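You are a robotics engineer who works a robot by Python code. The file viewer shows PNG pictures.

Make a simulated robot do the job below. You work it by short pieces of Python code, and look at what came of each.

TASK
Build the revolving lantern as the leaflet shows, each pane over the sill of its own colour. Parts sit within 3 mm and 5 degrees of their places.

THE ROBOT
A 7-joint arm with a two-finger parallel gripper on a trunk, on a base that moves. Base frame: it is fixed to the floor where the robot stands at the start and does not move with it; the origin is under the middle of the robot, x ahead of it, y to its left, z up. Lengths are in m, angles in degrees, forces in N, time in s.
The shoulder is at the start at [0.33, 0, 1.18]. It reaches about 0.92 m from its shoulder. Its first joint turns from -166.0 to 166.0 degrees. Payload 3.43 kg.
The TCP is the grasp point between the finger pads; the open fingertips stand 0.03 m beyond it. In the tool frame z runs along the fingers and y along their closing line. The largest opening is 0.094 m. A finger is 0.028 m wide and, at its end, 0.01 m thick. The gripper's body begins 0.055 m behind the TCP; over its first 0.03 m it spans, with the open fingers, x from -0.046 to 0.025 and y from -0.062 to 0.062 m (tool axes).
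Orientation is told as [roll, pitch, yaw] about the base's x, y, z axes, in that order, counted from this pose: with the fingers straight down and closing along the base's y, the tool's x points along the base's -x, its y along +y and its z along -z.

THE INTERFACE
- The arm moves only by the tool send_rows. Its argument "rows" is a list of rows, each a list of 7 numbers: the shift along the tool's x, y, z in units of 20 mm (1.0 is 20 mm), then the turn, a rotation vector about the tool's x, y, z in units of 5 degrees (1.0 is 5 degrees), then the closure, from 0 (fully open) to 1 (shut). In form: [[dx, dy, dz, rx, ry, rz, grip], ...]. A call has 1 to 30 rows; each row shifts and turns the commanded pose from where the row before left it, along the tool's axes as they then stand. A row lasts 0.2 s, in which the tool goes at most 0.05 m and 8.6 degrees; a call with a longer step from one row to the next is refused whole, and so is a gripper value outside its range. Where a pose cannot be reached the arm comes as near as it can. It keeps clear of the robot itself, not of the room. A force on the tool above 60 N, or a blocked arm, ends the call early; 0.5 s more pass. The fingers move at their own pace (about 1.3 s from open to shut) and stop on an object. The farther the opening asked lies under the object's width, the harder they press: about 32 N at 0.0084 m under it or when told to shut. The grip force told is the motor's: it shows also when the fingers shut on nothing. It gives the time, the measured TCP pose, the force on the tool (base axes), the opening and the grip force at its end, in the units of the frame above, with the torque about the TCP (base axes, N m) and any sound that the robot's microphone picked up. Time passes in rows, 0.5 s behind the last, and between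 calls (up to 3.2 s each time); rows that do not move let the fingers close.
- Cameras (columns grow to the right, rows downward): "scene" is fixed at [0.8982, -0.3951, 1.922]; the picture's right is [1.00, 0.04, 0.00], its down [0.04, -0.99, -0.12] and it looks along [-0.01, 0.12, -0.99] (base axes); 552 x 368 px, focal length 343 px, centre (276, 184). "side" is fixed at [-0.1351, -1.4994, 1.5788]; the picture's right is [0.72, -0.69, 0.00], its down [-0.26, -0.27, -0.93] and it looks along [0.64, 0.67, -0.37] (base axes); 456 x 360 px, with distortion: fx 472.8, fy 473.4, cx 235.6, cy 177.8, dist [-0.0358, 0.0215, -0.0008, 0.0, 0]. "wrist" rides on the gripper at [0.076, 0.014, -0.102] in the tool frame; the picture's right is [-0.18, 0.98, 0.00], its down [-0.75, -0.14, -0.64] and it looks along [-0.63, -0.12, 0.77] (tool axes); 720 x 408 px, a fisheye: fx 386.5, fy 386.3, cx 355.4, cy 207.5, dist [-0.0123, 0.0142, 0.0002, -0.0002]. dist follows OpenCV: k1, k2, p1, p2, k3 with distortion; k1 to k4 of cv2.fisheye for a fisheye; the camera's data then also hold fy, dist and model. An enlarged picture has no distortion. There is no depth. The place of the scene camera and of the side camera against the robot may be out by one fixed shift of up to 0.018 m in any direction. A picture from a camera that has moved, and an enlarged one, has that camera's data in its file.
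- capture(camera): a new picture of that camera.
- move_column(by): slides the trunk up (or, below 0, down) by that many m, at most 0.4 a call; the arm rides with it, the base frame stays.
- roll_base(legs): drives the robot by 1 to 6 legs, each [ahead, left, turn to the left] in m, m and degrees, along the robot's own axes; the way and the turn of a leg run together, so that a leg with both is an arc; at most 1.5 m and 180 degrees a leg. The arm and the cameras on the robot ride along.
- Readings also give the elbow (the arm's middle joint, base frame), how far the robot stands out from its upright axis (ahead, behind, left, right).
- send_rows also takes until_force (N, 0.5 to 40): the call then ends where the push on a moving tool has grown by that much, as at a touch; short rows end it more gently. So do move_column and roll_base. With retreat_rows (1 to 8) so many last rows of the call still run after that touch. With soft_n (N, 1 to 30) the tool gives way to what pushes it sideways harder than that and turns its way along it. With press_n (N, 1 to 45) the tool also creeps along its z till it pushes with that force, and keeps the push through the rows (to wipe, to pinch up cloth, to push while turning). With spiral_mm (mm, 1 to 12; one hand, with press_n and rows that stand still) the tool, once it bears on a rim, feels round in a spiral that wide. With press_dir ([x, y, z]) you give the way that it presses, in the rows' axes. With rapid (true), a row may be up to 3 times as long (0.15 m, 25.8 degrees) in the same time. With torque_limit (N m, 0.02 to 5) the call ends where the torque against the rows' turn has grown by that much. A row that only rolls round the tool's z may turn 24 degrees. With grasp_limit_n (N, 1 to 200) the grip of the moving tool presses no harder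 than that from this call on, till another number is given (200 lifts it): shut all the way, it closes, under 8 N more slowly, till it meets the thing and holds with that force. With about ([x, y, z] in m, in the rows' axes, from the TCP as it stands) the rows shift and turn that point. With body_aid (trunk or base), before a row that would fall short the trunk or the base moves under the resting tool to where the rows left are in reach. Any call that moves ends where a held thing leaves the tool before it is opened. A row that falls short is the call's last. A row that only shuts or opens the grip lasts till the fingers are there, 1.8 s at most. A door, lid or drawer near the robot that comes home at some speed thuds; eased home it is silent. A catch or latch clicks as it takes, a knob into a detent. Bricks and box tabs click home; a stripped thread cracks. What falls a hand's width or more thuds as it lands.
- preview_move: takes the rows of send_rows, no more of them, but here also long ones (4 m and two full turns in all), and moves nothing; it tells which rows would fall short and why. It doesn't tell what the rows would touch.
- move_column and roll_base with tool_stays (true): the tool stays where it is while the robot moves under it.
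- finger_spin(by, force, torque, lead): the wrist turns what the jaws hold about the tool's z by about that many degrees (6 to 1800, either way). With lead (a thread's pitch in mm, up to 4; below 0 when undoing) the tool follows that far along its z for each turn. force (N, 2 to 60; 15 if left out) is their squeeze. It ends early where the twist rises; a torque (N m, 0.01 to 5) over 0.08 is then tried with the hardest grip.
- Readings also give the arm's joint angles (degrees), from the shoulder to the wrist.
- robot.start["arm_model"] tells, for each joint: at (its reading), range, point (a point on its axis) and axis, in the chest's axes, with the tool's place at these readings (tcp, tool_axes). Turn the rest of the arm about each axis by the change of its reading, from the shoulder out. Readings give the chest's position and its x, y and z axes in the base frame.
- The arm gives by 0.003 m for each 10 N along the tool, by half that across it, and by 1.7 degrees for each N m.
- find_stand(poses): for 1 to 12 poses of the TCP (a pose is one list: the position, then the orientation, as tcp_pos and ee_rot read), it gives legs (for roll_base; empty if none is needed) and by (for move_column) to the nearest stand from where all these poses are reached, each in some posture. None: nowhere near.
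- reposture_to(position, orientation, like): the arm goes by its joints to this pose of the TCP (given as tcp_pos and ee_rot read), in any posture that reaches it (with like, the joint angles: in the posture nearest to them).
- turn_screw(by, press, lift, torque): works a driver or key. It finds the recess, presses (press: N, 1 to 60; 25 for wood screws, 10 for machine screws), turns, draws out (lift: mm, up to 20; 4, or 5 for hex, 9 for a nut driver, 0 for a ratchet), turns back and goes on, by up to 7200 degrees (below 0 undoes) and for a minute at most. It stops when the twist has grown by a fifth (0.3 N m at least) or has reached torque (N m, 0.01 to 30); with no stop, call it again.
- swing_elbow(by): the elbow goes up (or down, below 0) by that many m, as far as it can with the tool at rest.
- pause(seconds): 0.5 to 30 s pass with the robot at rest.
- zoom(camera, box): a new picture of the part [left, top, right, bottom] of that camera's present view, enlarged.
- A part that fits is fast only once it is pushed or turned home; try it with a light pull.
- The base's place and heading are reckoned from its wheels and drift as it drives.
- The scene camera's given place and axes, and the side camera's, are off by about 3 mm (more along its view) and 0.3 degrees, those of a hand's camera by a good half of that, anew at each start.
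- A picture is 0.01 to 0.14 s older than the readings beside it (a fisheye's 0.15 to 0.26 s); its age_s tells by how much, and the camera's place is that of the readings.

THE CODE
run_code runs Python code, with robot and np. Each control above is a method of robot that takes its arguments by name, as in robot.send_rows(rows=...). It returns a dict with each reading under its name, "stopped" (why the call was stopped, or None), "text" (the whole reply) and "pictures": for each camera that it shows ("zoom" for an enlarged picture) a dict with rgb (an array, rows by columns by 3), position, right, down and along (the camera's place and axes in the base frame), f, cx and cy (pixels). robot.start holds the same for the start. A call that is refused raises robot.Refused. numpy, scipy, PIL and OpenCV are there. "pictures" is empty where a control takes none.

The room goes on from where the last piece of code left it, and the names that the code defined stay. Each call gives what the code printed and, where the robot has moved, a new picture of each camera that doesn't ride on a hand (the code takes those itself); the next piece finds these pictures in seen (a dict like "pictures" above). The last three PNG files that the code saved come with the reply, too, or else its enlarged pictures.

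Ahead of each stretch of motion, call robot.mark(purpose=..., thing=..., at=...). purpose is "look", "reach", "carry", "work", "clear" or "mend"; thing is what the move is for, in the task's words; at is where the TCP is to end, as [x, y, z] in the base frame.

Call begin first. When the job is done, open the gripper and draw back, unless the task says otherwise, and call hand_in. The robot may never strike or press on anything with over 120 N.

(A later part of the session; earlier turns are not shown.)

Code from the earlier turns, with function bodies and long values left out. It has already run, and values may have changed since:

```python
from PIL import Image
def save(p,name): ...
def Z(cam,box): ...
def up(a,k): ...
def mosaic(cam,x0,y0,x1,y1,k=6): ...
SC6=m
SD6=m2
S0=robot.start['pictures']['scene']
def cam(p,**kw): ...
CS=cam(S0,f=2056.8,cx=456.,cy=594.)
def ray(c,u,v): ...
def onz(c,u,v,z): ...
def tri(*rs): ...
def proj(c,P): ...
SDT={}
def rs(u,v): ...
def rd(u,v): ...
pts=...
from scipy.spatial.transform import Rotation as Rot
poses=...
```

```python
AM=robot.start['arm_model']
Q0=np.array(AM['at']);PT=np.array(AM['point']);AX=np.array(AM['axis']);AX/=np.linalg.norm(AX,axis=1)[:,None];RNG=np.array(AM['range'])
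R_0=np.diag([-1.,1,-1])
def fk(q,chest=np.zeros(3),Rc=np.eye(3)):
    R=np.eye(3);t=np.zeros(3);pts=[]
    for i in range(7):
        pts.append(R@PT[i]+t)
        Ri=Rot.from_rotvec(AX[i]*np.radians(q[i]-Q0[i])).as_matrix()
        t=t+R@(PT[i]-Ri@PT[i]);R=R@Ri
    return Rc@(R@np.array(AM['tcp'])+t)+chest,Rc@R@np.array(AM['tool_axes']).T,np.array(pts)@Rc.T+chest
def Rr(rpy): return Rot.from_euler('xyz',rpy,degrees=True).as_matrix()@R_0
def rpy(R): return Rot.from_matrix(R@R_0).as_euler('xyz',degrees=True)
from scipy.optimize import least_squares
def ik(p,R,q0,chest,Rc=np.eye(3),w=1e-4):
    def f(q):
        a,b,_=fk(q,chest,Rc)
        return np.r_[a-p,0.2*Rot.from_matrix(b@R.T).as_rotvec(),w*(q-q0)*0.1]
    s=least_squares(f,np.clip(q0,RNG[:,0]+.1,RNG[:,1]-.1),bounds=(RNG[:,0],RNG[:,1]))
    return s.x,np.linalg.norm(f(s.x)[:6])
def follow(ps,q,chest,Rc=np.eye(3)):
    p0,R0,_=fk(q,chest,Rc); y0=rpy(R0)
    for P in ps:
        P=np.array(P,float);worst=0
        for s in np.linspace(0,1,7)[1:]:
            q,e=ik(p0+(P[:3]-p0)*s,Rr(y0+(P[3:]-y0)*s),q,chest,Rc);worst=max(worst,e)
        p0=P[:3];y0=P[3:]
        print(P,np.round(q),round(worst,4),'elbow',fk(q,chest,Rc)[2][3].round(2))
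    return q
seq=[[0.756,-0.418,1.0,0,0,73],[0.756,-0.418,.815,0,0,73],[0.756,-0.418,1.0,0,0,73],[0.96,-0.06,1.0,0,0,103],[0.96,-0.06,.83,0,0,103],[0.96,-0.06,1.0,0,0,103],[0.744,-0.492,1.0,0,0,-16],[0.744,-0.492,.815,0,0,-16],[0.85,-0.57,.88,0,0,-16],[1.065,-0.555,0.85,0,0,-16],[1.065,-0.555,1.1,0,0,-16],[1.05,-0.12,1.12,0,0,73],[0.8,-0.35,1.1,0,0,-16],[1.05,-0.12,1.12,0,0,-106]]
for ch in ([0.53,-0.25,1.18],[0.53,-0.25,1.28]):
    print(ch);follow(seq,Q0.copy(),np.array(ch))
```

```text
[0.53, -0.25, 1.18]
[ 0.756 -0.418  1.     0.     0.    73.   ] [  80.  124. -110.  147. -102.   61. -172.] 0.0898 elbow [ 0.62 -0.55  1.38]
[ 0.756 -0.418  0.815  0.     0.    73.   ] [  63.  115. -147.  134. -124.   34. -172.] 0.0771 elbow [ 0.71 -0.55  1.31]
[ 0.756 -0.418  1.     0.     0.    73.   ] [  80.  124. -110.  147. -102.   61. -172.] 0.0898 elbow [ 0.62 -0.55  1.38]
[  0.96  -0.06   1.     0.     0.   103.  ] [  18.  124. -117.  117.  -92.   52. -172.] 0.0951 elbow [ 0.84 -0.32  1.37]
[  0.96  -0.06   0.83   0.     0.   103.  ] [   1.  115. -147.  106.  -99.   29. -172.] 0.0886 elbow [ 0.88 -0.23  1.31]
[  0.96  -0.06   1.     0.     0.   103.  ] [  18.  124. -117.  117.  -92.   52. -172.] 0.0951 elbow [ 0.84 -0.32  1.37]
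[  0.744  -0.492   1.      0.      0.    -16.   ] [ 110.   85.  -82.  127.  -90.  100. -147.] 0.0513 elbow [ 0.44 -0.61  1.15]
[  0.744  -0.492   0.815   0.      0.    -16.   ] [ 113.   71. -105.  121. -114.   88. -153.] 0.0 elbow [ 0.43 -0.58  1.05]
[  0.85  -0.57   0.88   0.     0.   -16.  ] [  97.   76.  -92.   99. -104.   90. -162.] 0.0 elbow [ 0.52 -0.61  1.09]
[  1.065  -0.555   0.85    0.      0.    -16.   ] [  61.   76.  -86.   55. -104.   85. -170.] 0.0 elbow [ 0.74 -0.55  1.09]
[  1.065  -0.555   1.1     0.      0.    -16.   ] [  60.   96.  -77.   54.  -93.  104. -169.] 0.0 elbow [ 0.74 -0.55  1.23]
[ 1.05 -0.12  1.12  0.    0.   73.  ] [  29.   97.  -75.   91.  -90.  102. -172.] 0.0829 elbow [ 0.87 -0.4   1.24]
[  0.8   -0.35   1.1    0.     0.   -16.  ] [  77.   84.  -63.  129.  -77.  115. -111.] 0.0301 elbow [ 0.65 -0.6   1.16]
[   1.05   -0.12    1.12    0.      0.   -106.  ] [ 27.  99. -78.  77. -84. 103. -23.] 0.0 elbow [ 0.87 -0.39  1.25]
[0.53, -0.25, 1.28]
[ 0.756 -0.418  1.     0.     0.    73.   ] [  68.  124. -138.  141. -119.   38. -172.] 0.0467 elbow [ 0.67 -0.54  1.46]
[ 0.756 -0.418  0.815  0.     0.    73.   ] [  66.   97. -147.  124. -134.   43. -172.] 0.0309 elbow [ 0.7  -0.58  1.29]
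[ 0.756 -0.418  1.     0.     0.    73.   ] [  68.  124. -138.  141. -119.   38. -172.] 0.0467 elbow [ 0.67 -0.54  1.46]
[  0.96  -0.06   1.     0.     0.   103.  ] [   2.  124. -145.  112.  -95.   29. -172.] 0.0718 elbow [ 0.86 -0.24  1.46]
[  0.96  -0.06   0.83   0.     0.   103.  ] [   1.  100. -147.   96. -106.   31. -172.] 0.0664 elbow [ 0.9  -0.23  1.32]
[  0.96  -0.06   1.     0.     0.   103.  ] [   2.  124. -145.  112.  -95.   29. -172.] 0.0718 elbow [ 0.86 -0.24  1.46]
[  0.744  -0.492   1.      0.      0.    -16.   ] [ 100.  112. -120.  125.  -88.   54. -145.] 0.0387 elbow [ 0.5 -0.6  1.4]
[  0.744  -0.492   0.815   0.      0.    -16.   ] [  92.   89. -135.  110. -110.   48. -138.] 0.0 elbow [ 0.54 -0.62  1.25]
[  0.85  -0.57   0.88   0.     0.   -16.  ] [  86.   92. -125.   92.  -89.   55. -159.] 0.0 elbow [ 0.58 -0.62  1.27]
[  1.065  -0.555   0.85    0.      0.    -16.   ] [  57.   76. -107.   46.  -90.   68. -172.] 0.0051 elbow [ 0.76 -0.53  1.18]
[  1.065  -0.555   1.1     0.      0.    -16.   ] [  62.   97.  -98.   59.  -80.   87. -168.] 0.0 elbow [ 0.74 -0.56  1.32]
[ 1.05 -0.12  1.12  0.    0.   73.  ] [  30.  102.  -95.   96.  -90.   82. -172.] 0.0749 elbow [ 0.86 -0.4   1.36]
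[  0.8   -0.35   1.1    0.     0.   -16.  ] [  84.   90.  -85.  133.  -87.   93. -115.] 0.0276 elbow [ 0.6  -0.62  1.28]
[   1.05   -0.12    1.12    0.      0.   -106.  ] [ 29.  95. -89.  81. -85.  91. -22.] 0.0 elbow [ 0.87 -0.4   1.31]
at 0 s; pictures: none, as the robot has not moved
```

```python
seq=[[0.756,-0.418,1.0,0,0,-60],[0.756,-0.418,.815,0,0,-106],[0.756,-0.418,1.0,0,0,-106],[0.96,-0.06,1.0,0,0,-76],[0.96,-0.06,.83,0,0,-76],[0.96,-0.06,1.0,0,0,-196],[0.744,-0.492,1.0,0,0,-106],[0.744,-0.492,.815,0,0,-106],[0.85,-0.57,.88,0,0,-106],[1.065,-0.555,0.85,0,0,-106],[1.065,-0.555,1.03,0,0,-106],[1.05,-0.12,1.12,0,0,-106],[0.8,-0.35,1.1,0,0,-16],[0.8,-0.35,.93,0,0,-16],[0.82,-0.27,1.1,0,0,-16],[0.95,-0.02,1.12,0,0,13],[0.99,-0.18,1.12,0,0,13],[0.99,-0.18,.95,0,0,13],[0.8,-0.35,1.1,0,0,-196]]
for ch in ([0.52,-0.26,1.18],[0.52,-0.26,1.28]):
    print(ch);follow(seq,Q0.copy(),np.array(ch))
```

```text
[0.52, -0.26, 1.18]
[  0.756  -0.418   1.      0.      0.    -60.   ] [ 95.  72. -75. 134. -93. 113. -84.] 0.0 elbow [ 0.53 -0.62  1.08]
[   0.756   -0.418    0.815    0.       0.    -106.   ] [ 109.   54. -100.  128. -125.  105.  -56.] 0.0 elbow [ 0.46 -0.55  0.96]
[   0.756   -0.418    1.       0.       0.    -106.   ] [ 94.  71. -74. 134. -93. 115. -38.] 0.0 elbow [ 0.53 -0.62  1.07]
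[  0.96  -0.06   1.     0.     0.   -76.  ] [ 23.  80. -76.  94. -99. 105. -35.] 0.0 elbow [ 0.87 -0.37  1.13]
[  0.96  -0.06   0.83   0.     0.   -76.  ] [  25.   67.  -88.   90. -113.   92.  -39.] 0.0 elbow [ 0.85 -0.37  1.04]
[   0.96   -0.06    1.      0.      0.   -196.  ] [  20.   71.  -65.   95. -108.  115.   83.] 0.0 elbow [ 0.87 -0.35  1.08]
[   0.744   -0.492    1.       0.       0.    -106.   ] [104.  71. -73. 127. -96. 115. -56.] 0.0 elbow [ 0.47 -0.61  1.07]
[   0.744   -0.492    0.815    0.       0.    -106.   ] [ 115.   59.  -98.  122. -121.  100.  -67.] 0.0 elbow [ 0.42 -0.56  0.98]
[   0.85   -0.57    0.88    0.      0.   -106.  ] [  95.   66.  -82.  100. -112.  101.  -73.] 0.0 elbow [ 0.52 -0.6   1.04]
[   1.065   -0.555    0.85     0.       0.    -106.   ] [  59.   71.  -75.   54. -114.   90.  -81.] 0.0 elbow [ 0.73 -0.54  1.07]
[   1.065   -0.555    1.03     0.       0.    -106.   ] [  59.   85.  -69.   57. -106.  105.  -79.] 0.0 elbow [ 0.74 -0.56  1.16]
[   1.05   -0.12    1.12    0.      0.   -106.  ] [ 22.  90. -65.  74. -97. 114. -24.] 0.0 elbow [ 0.88 -0.37  1.2 ]
[  0.8   -0.35   1.1    0.     0.   -16.  ] [  74.   84.  -63.  128.  -78.  115. -109.] 0.0 elbow [ 0.65 -0.61  1.16]
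[  0.8   -0.35   0.93   0.     0.   -16.  ] [  83.   69.  -86.  132. -104.  107. -118.] 0.0 elbow [ 0.6  -0.6   1.05]
[  0.82  -0.27   1.1    0.     0.   -16.  ] [ 59.  86. -65. 127. -77. 112. -95.] 0.0 elbow [ 0.74 -0.56  1.17]
[ 0.95 -0.02  1.12  0.    0.   13.  ] [  16.   95.  -73.   87.  -86.  108. -120.] 0.0 elbow [ 0.88 -0.33  1.22]
[ 0.99 -0.18  1.12  0.    0.   13.  ] [  36.   93.  -70.   91.  -87.  110. -137.] 0.0 elbow [ 0.84 -0.45  1.21]
[ 0.99 -0.18  0.95  0.    0.   13.  ] [  39.   79.  -83.   96. -100.   98. -138.] 0.0 elbow [ 0.83 -0.46  1.11]
[   0.8    -0.35    1.1     0.      0.   -196.  ] [ 76.  87. -65. 128. -76. 111.  70.] 0.0 elbow [ 0.64 -0.61  1.18]
[0.52, -0.26, 1.28]
[  0.756  -0.418   1.      0.      0.    -60.   ] [ 101.   70.  -93.  133. -107.  102.  -89.] 0.0 elbow [ 0.49 -0.61  1.15]
[   0.756   -0.418    0.815    0.       0.    -106.   ] [ 113.   51. -113.  119. -134.   92.  -61.] 0.0 elbow [ 0.44 -0.53  1.03]
[   0.756   -0.418    1.       0.       0.    -106.   ] [ 102.   59.  -87.  133. -112.  113.  -48.] 0.0 elbow [ 0.49 -0.58  1.09]
[  0.96  -0.06   1.     0.     0.   -76.  ] [  23.   65.  -74.   94. -115.  106.  -40.] 0.0 elbow [ 0.85 -0.36  1.13]
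[  0.96  -0.06   0.83   0.     0.   -76.  ] [  25.   53.  -85.   83. -127.   90.  -48.] 0.0 elbow [ 0.81 -0.35  1.06]
[   0.96   -0.06    1.      0.      0.   -196.  ] [  21.   56.  -63.   95. -125.  115.   74.] 0.0 elbow [ 0.83 -0.34  1.09]
[   0.744   -0.492    1.       0.       0.    -106.   ] [ 110.   72.  -92.  126. -106.   99.  -59.] 0.0 elbow [ 0.44 -0.6   1.16]
[   0.744   -0.492    0.815    0.       0.    -106.   ] [ 114.   60. -112.  112. -126.   83.  -68.] 0.0 elbow [ 0.43 -0.56  1.08]
[   0.85   -0.57    0.88    0.      0.   -106.  ] [  96.   65.  -95.   93. -115.   87.  -75.] 0.0 elbow [ 0.52 -0.6   1.12]
[   1.065   -0.555    0.85     0.       0.    -106.   ] [  55.   67.  -82.   42. -112.   78.  -86.] 0.0 elbow [ 0.75 -0.52  1.14]
[   1.065   -0.555    1.03     0.       0.    -106.   ] [  60.   79.  -78.   57. -105.   94.  -78.] 0.0 elbow [ 0.73 -0.56  1.22]
[   1.05   -0.12    1.12    0.      0.   -106.  ] [ 25.  84. -74.  78. -99. 104. -23.] 0.0 elbow [ 0.87 -0.39  1.25]
[  0.8   -0.35   1.1    0.     0.   -16.  ] [  79.   77.  -77.  132.  -92.  108. -113.] 0.0 elbow [ 0.62 -0.61  1.2 ]
[  0.8   -0.35   0.93   0.     0.   -16.  ] [  87.   65. -102.  127. -117.   96. -123.] 0.0 elbow [ 0.57 -0.59  1.12]
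[  0.82  -0.27   1.1    0.     0.   -16.  ] [ 63.  76. -77. 131. -92. 109. -98.] 0.0 elbow [ 0.72 -0.57  1.2 ]
[ 0.95 -0.02  1.12  0.    0.   13.  ] [  17.   85.  -77.   92.  -95.  103. -120.] 0.0 elbow [ 0.88 -0.34  1.25]
[ 0.99 -0.18  1.12  0.    0.   13.  ] [  38.   84.  -76.   95.  -95.  104. -137.] 0.0 elbow [ 0.83 -0.46  1.25]
[ 0.99 -0.18  0.95  0.    0.   13.  ] [  40.   71.  -89.   93. -109.   92. -141.] 0.0 elbow [ 0.81 -0.46  1.16]
[   0.8    -0.35    1.1     0.      0.   -196.  ] [ 78.  71. -73. 132. -94. 115.  66.] 0.0 elbow [ 0.63 -0.6   1.17]
at 0 s; pictures: none, as the robot has not moved
```

```python
robot.mark(purpose='reach',thing='candle',at=[0.83,-0.12,1.145])
r=robot.roll_base(legs=[[0.19,-0.26,0]]); print(r['text']); LAST=r
W=[]
def wshot(name=None,k=2):
    p=robot.capture(camera='wrist')['pictures']['wrist']
    W.append(dict(cam=cam(p),rgb=p['rgb'].copy(),tcp=np.array(LAST['tcp_pos']),rot=np.array(LAST['ee_rot']),grip=LAST['grip_width']))
    if name: Image.fromarray(up(p['rgb'],k)).save(name)
    return len(W)-1
wshot('w.png')
print(robot.preview_move(rows=[[0,0,5,0,0,0,0]]))
```

```text
clock: 2.4
tcp_pos: [0.8331, -0.1232, 1.1452]
ee_rot: [0.1, -0.1, -0.1]
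contact_force: [-0.4, 0.2, -0.1]
moment: [0.0, -0.03, -0.03]
grip_width: 0.0941
grip_force: 0.0
joint angles: [31.3, 93.9, -63.9, 116.4, -74.0, 111.2, -91.0]
elbow: [0.8558, -0.4279, 1.2228]
trunk travel left (down, up): [-0.375, 0.235]
robot x, y, heading: [0.1922, -0.2607, 0.1]
stands out: [0.764, 0.45, 0.325, 0.326]
chest position: [0.5223, -0.263, 1.1798]
chest axes: [[1.0, -0.0019, -0.0002], [0.0019, 1.0, 0.0001], [0.0002, -0.0001, 1.0]]
{'stopped': None, 'text': 'every row is in reach', 'every row is in reach': '', 'pictures': {}}
at 2 s; pictures: scene, side, w.png
```

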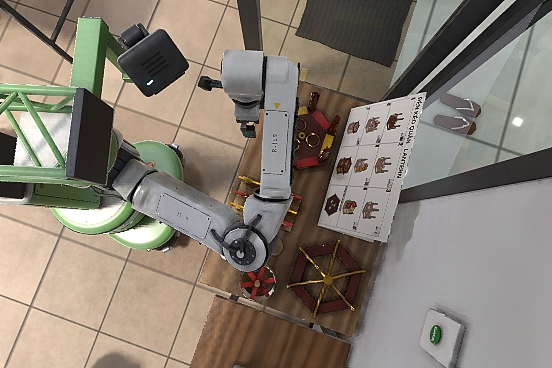

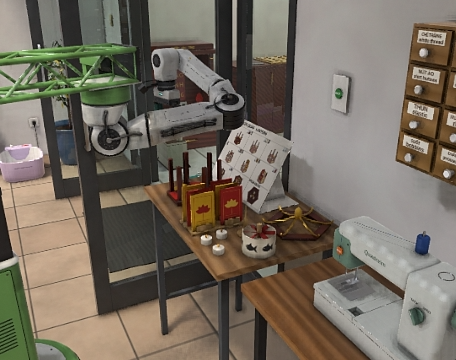

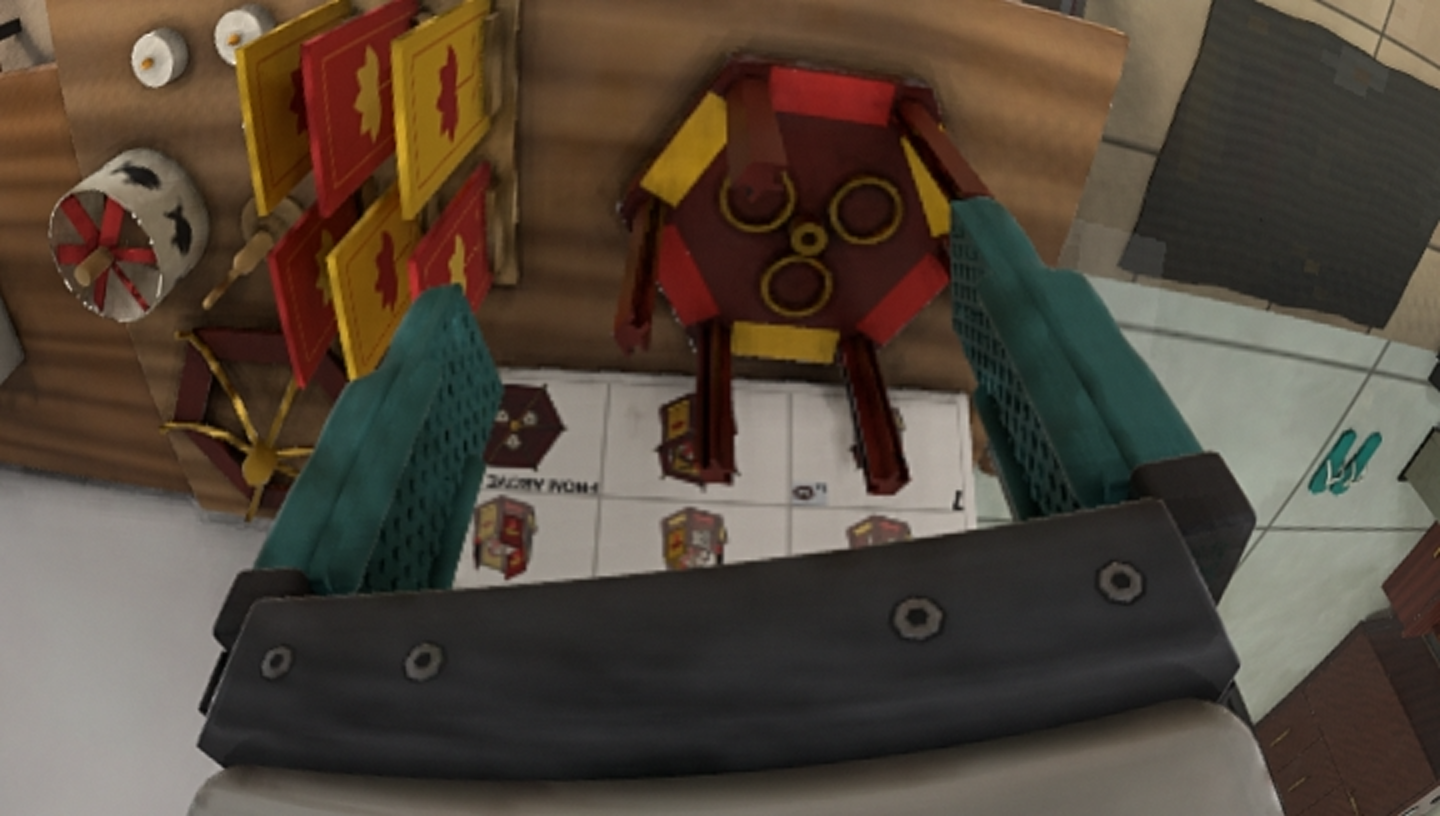

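```python
def ZZ(camera,box):
    p=Z(camera,box); return dict(cam=cam(p),rgb=p['rgb'].copy(),tcp=np.array(LAST['tcp_pos']),rot=np.array(LAST['ee_rot']),camera=camera)
def gam(a,g=0.7): return (255*(a/255.)**g).astype(np.uint8)
def show(z,name,k=2,g=0.75): Image.fromarray(up(gam(z['rgb'],g),k)).save(name)
V={}
V['w0_lan']=ZZ('wrist',[290,15,510,255]); show(V['w0_lan'],'a.png',2.5); print(V['w0_lan']['cam'],V['w0_lan']['rgb'].shape)
V['s_grip']=ZZ('side',[130,60,206,140]); show(V['s_grip'],'b.png',2.5)
V['sc_grip']=ZZ('scene',[190,45,300,150]); show(V['sc_grip'],'c.png',2)
```

```text
{'position': array([ 0.7566, -0.1095,  1.2469]), 'right': array([0.1853, 0.9827, 0.0004]), 'down': array([ 0.7531, -0.1423,  0.6423]), 'along': array([ 0.6313, -0.1187, -0.7664]), 'f': 1011.0, 'cx': 218.5, 'cy': 587.5, 'age_s': 0.195} (720, 720, 3)
at 2 s; pictures: a.png, b.png, c.png
```

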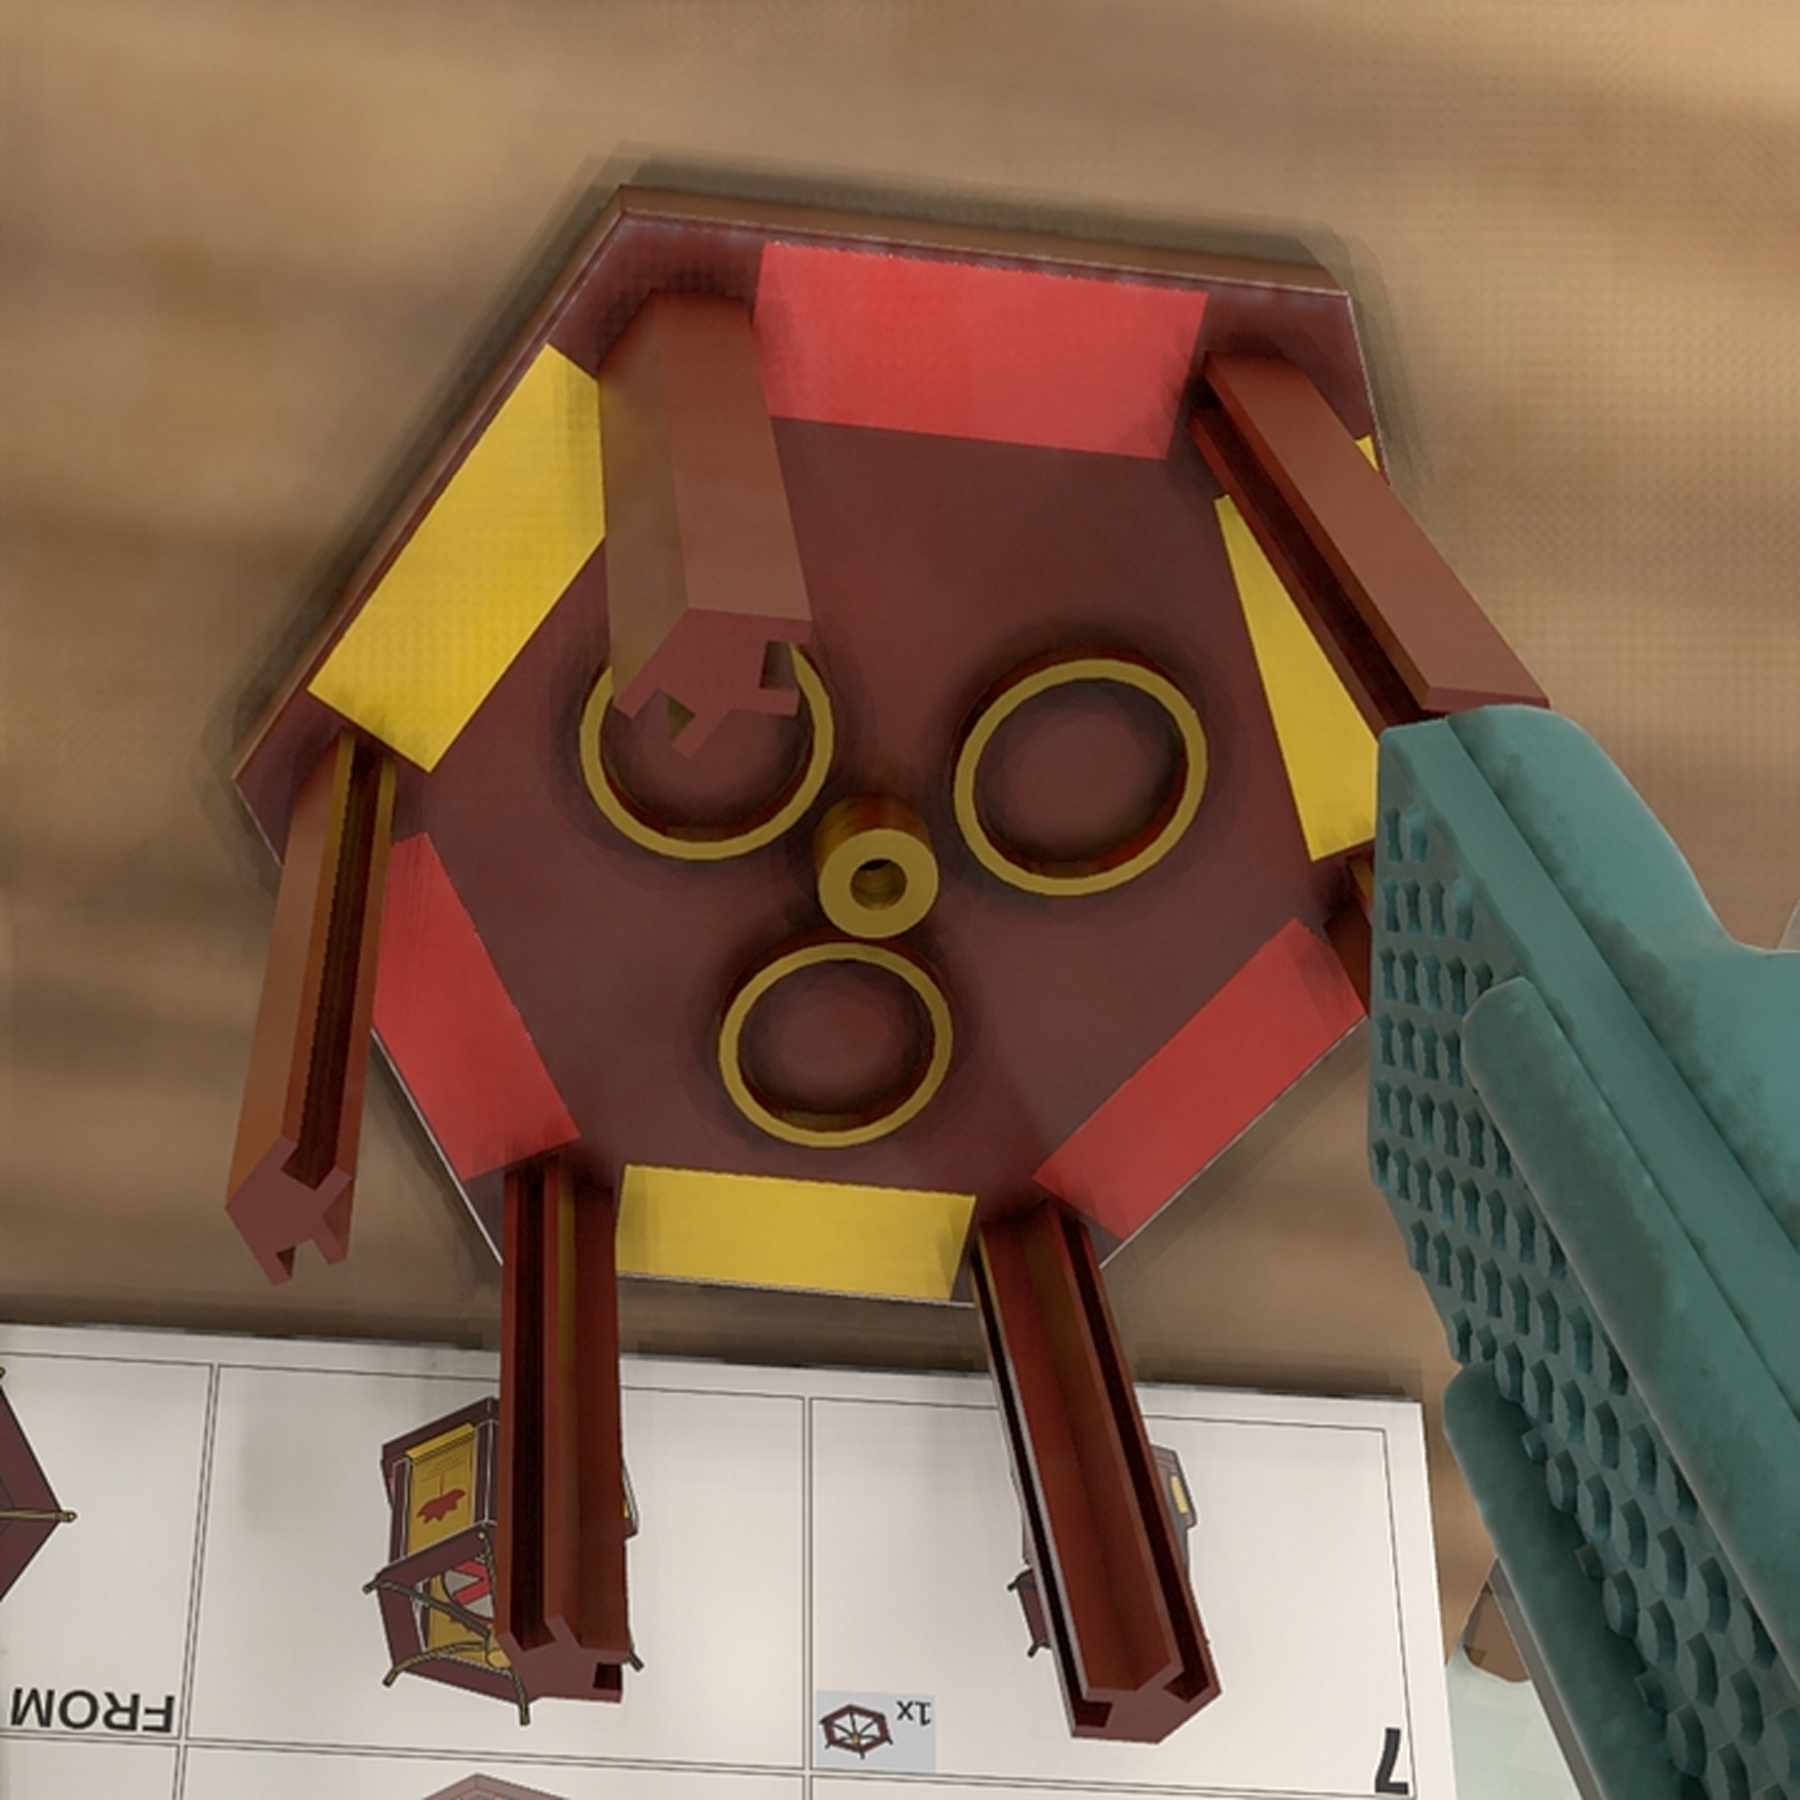

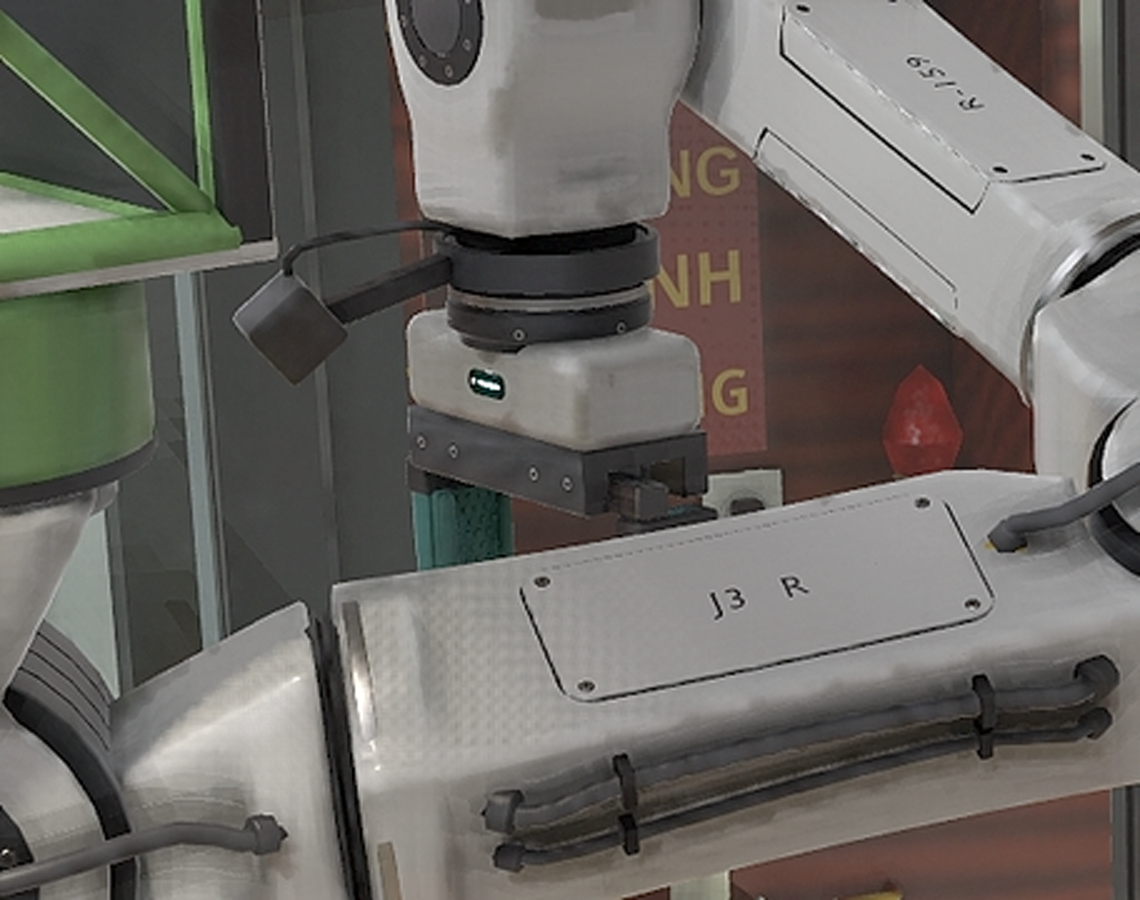

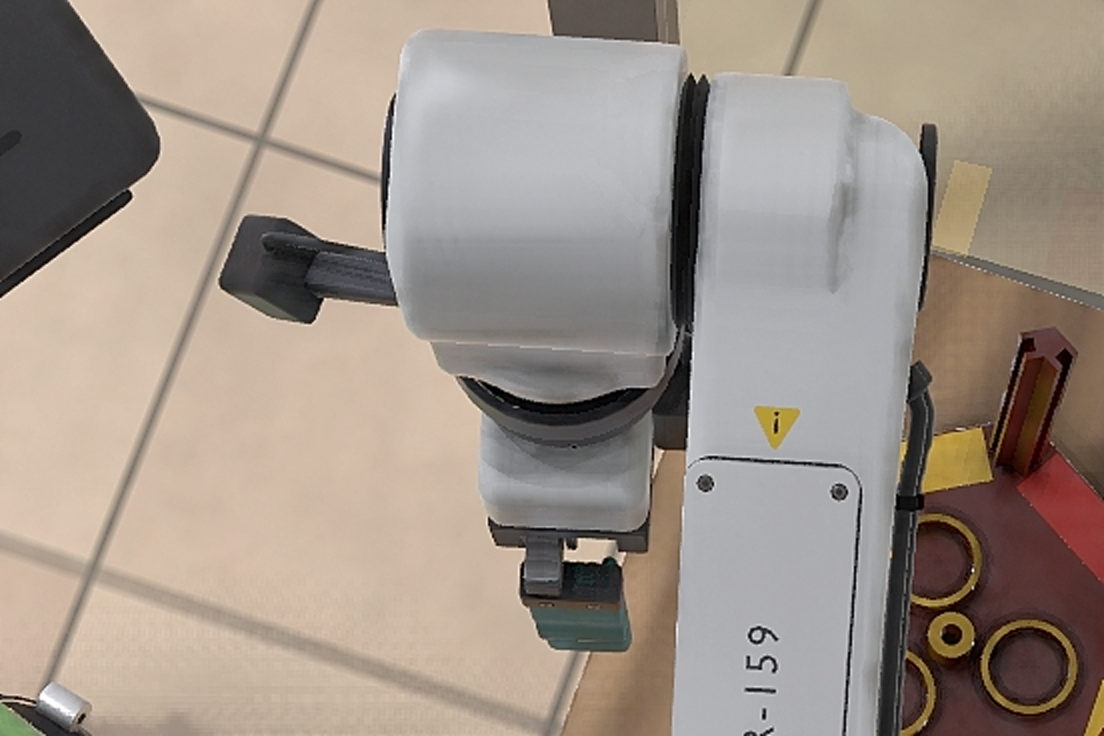

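```python
import scipy.ndimage as ndi
V['sc0']=dict(cam=CS,rgb=SC6,camera='scene')
for (i,j),c in SDT.items(): V[f'sd0_{i}{j}']=dict(cam=c,rgb=SD6[360*j:360*j+360,456*i:456*i+456],camera='side')
V['w0_lan']['pose']='p0'
PAR={};PRI={}
def addp(n,v,s=None):
    PAR[n]=float(v)
    PRI[n]=(float(v),s if s else 1.0)
for c,st,sr in(('scene',.012,.01),('side',.012,.01),('wrist',.002,.0035)):
    for i in range(6): addp(f'{c}{i}',0,st if i<3 else sr)
def effcam(v,P=None):
    P=P or PAR
    c=dict(v['cam']); R=np.stack([c['right'],c['down'],c['along']],1)
    U,_,Vt=np.linalg.svd(R);R=U@Vt
    d=np.array([P[v['camera']+str(i)] for i in range(6)])
    ps=v.get('pose')
    if ps and ps+'_0' in P: d=d+np.array([P[f'{ps}_{i}'] for i in range(6)])
    c['position']=c['position']+R@d[:3]; R=R@Rot.from_rotvec(d[3:]).as_matrix()
    c['right'],c['down'],c['along']=R.T
    c['cx']=c['cx']-0.5;c['cy']=c['cy']-0.5
    return c
def addpose(ps):
    if ps+'_0' not in PAR:
        for i in range(6): addp(f'{ps}_{i}',0,.0004 if i<3 else .0015)
addpose('p0')
for n,v in dict(Lx=.971,Ly=-.097,Lphi=np.radians(-16.6),zt=.777,zp=.802,ztop=.944,sa0=.07,sa1=.095,st=.036,pa=.1,ga=.085,gw=.0035,pw=.007,t0=.038,t1=.044,rr=.037,ro=.0225,ri=.02,zr=.808,so=.011,si=.005,zs=.82).items(): addp(n,v,.03)
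def LP(P,k,a,t,z):
    f=P['Lphi']+k*np.pi/3
    return np.array([P['Lx']+a*np.cos(f)-t*np.sin(f),P['Ly']+a*np.sin(f)+t*np.cos(f),z])
T30=np.tan(np.pi/6)
def sill(k,o,s): return lambda P:LP(P,k,P['sa1'] if o else P['sa0'],s*P['st'],P['zp'])
def plate(k,z): return lambda P:LP(P,k,P['pa'],P['pa']*T30,P[z])   # corner after side k
def pcorner(k): return lambda P:LP(P,k,P['ga']+P['pw'],(P['ga']+P['pw'])*T30,P['ztop'])
def pend(k,o,s): return lambda P:LP(P,k,P['ga']+(P['pw'] if o else -P['pw']),s*P['t0'],P['ztop'])
def pgr(k,o,s,t): return lambda P:LP(P,k,P['ga']+(P['gw'] if o else -P['gw']),s*P[t],P['ztop'])
def ringc(k): return lambda P:LP(P,k,P['rr'],0,P['zr'])
sock=lambda P:LP(P,0,0,0,P['zs'])
OBS=[] # (view, fn, uv, sigma)
def ob(v,fn,uv,k=1,s=1.0,tag=''): OBS.append((v,fn,(np.array(uv,float)+.5)/k-.5,s,tag))
def obd(fn,uv,s=1.5,tag=''):
    i,j=int(uv[0]//456),int(uv[1]//360); ob(f'sd0_{i}{j}',fn,(uv[0]-456*i,uv[1]-360*j),1,s,tag)
for fn,uv in [(sill(3,1,1),(765,240)),(sill(3,1,-1),(1208,294)),(sill(3,0,-1),(1166,460)),(sill(4,1,-1),(547,344)),(sill(4,1,1),(307,689)),(sill(4,0,1),(430,772)),(sill(5,0,-1),(425,833)),(sill(5,0,1),(579,1137)),(sill(5,1,1),(465,1180)),(sill(0,0,-1),(626,1165)),(sill(0,0,1),(975,1196)),(sill(0,1,1),(950,1298)),(sill(1,0,-1),(1033,1177)),(sill(1,0,1),(1296,918)),(sill(1,1,-1),(1122,1240)),(sill(2,0,-1),(1312,861)),(sill(2,0,1),(1215,501)),(sill(2,1,1),(1370,436)),
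 (plate(3,'zp'),(623,210)),(plate(2,'zp'),(1347,294)),(plate(4,'zp'),(236,778)),(plate(3,'zt'),(622,185)),(plate(2,'zt'),(1328,268)),
 (pcorner(3),(692,609)),(pend(3,1,1),(811,621)),(pgr(3,1,1,'t0'),(808,645)),(pgr(3,1,1,'t1'),(766,641)),(pgr(3,0,1,'t1'),(760,687)),(pgr(3,0,1,'t0'),(800,691)),(pend(3,0,1),(797,715)),(pend(4,0,-1),(690,757)),(pend(4,1,-1),(613,706)),
 (pcorner(4),(226,1212)),(pend(4,1,1),(287,1136)),(pend(4,0,1),(352,1180)),(pend(5,1,-1),(275,1285)),(pend(5,0,-1),(330,1268)),
 (pcorner(5),(536,1697)),(pend(0,1,-1),(622,1703)),(pend(0,0,-1),(629,1655)),(pend(5,0,1),(556,1615)),
 (pcorner(0),(1160,1744)),(pend(0,1,1),(1072,1737)),(pend(1,1,-1),(1222,1693)),(pend(1,0,-1),(1176,1657)),(pcorner(2),(1549,703)),(pend(3,1,-1),(1428,687)),
 (ringc(2),(1080,777)),(ringc(0),(835,1044)),(sock,(878,883))]: ob('w0_lan',fn,uv,2.5,tag='L')
for fn,uv in [(sill(2,0,1),(518,194)),(sill(2,0,-1),(648,171)),(sill(2,1,-1),(638,127)),(sill(1,1,1),(703,150)),(sill(1,0,1),(670,176)),(sill(1,0,-1),(757,272)),(sill(0,0,1),(758,294)),(sill(0,1,1),(802,308)),(sill(5,0,1),(704,431)),(sill(5,1,1),(712,475)),(sill(5,1,-1),(581,499)),(sill(4,1,1),(515,476)),(sill(4,1,-1),(428,376)),(sill(4,0,-1),(465,349)),(sill(3,0,-1),(503,208)),(sill(3,1,-1),(457,194)),(ringc(2),(596,240)),(ringc(0),(678,330)),(ringc(4),(556,353)),(sock,(612,303)),(pcorner(1),(699,40)),(pcorner(0),(845,197))][:-1]: ob('sc0',fn,uv,1,1.5,'L')
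def pcen(k): return lambda P:LP(P,k,P['ga']-.001,(P['ga']-.001)*T30,P['ztop'])
for k,uv in [(2,(182,112)),(1,(273,73)),(0,(416,76)),(5,(475,118)),(4,(388,163)),(3,(233,160))]: obd(pcen(k),uv,3,'L')
obd(plate(3,'zp'),(222,372),3,'L');obd(plate(2,'zp'),(161,306),3,'L')
def free(n,p):
    for i in range(3): addp(f'{n}_{i}',p[i],.05)
    return lambda P:np.array([P[f'{n}_{i}'] for i in range(3)])
FP={}
for k,(a,b) in pts.items():
    if k.startswith(('post','tab','rack')): continue
    FP[k]=free(k,tri(rs(*a),rd(*b))[0]); ob('sc0',FP[k],a,1,2,k); obd(FP[k],b,2,k)
EOBS=[] # (view, fn->Nx3, uv Nx2, n Nx2, sigma)
def solve(names=None,verbose=True):
    names=names or list(PAR)
    x0=np.array([PAR[n] for n in names]);mu=np.array([PRI[n][0] for n in names]);sg=np.array([PRI[n][1] for n in names])
    vs=set(o[0] for o in OBS)|set(o[0] for o in EOBS)
    def res(x):
        P=dict(PAR);P.update(zip(names,x));C={v:effcam(V[v],P) for v in vs}
        r=[(proj(C[v],fn(P))[0]-uv)/s for v,fn,uv,s,_ in OBS]+[((proj(C[v],fn(P))-uv)*n).sum(1)/s for v,fn,uv,n,s,_ in EOBS]
        r=np.concatenate(r); r=np.sign(r)*np.sqrt(2*4*(np.sqrt(1+r*r/4)-1))
        return np.r_[r,(x-mu)/sg]
    s=least_squares(res,x0,x_scale=1e-3,diff_step=None,max_nfev=12,method='lm' if False else 'trf')
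    PAR.update(zip(names,s.x))
    global SIG
    SIG=dict(zip(names,np.sqrt(np.diag(np.linalg.inv(s.jac.T@s.jac)))))
    if verbose: print('rms',np.sqrt(np.mean(s.fun**2)))
def rep(names): print({n:(round(PAR[n],4),round(SIG.get(n,0),4)) for n in names}.__repr__().replace('np.float64',''))
solve()
LN='Lx Ly Lphi zt zp ztop sa0 sa1 st pa ga gw pw t0 t1 rr zr zs'.split(); CN=[c+str(i) for c in('scene','side','wrist') for i in range(6)]
rep(LN);rep(CN)
V['w0_rack']=ZZ('wrist',[90,0,290,200]);V['w0_rack']['pose']='p0';show(V['w0_rack'],'a.png',2)
V['w0_drum']=ZZ('wrist',[10,0,170,200]);V['w0_drum']['pose']='p0';show(V['w0_drum'],'b.png',2)
```

```text
rms 0.5565094513501798
{'Lx': ((0.979), (0.0026)), 'Ly': ((-0.0896), (0.0022)), 'Lphi': ((-0.2922), (0.0032)), 'zt': ((0.7868), (0.004)), 'zp': ((0.8035), (0.0038)), 'ztop': ((0.9432), (0.0029)), 'sa0': ((0.076), (0.0006)), 'sa1': ((0.1024), (0.0007)), 'st': ((0.0369), (0.0003)), 'pa': ((0.1045), (0.0008)), 'ga': ((0.0878), (0.0006)), 'gw': ((0.0029), (0.0002)), 'pw': ((0.0057), (0.0001)), 't0': ((0.0389), (0.0003)), 't1': ((0.0441), (0.0004)), 'rr': ((0.0399), (0.0004)), 'zr': ((0.8092), (0.0038)), 'zs': ((0.8191), (0.0038))}
{'scene0': ((0.0068), (0.0052)), 'scene1': ((-0.0019), (0.0053)), 'scene2': ((-0.0088), (0.0052)), 'scene3': ((0.0036), (0.0042)), 'scene4': ((0.0004), (0.0043)), 'scene5': ((0.002), (0.0034)), 'side0': ((-0.001), (0.0071)), 'side1': ((0.0009), (0.0088)), 'side2': ((0.0038), (0.0101)), 'side3': ((0.0025), (0.0048)), 'side4': ((0.0001), (0.0039)), 'side5': ((0.0007), (0.0046)), 'wrist0': ((-0.0004), (0.0019)), 'wrist1': ((-0.0005), (0.0019)), 'wrist2': ((-0.0001), (0.0019)), 'wrist3': ((0.003), (0.002)), 'wrist4': ((-0.0006), (0.0023)), 'wrist5': ((-0.0003), (0.0026))}
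at 2 s; pictures: a.png, b.png
```

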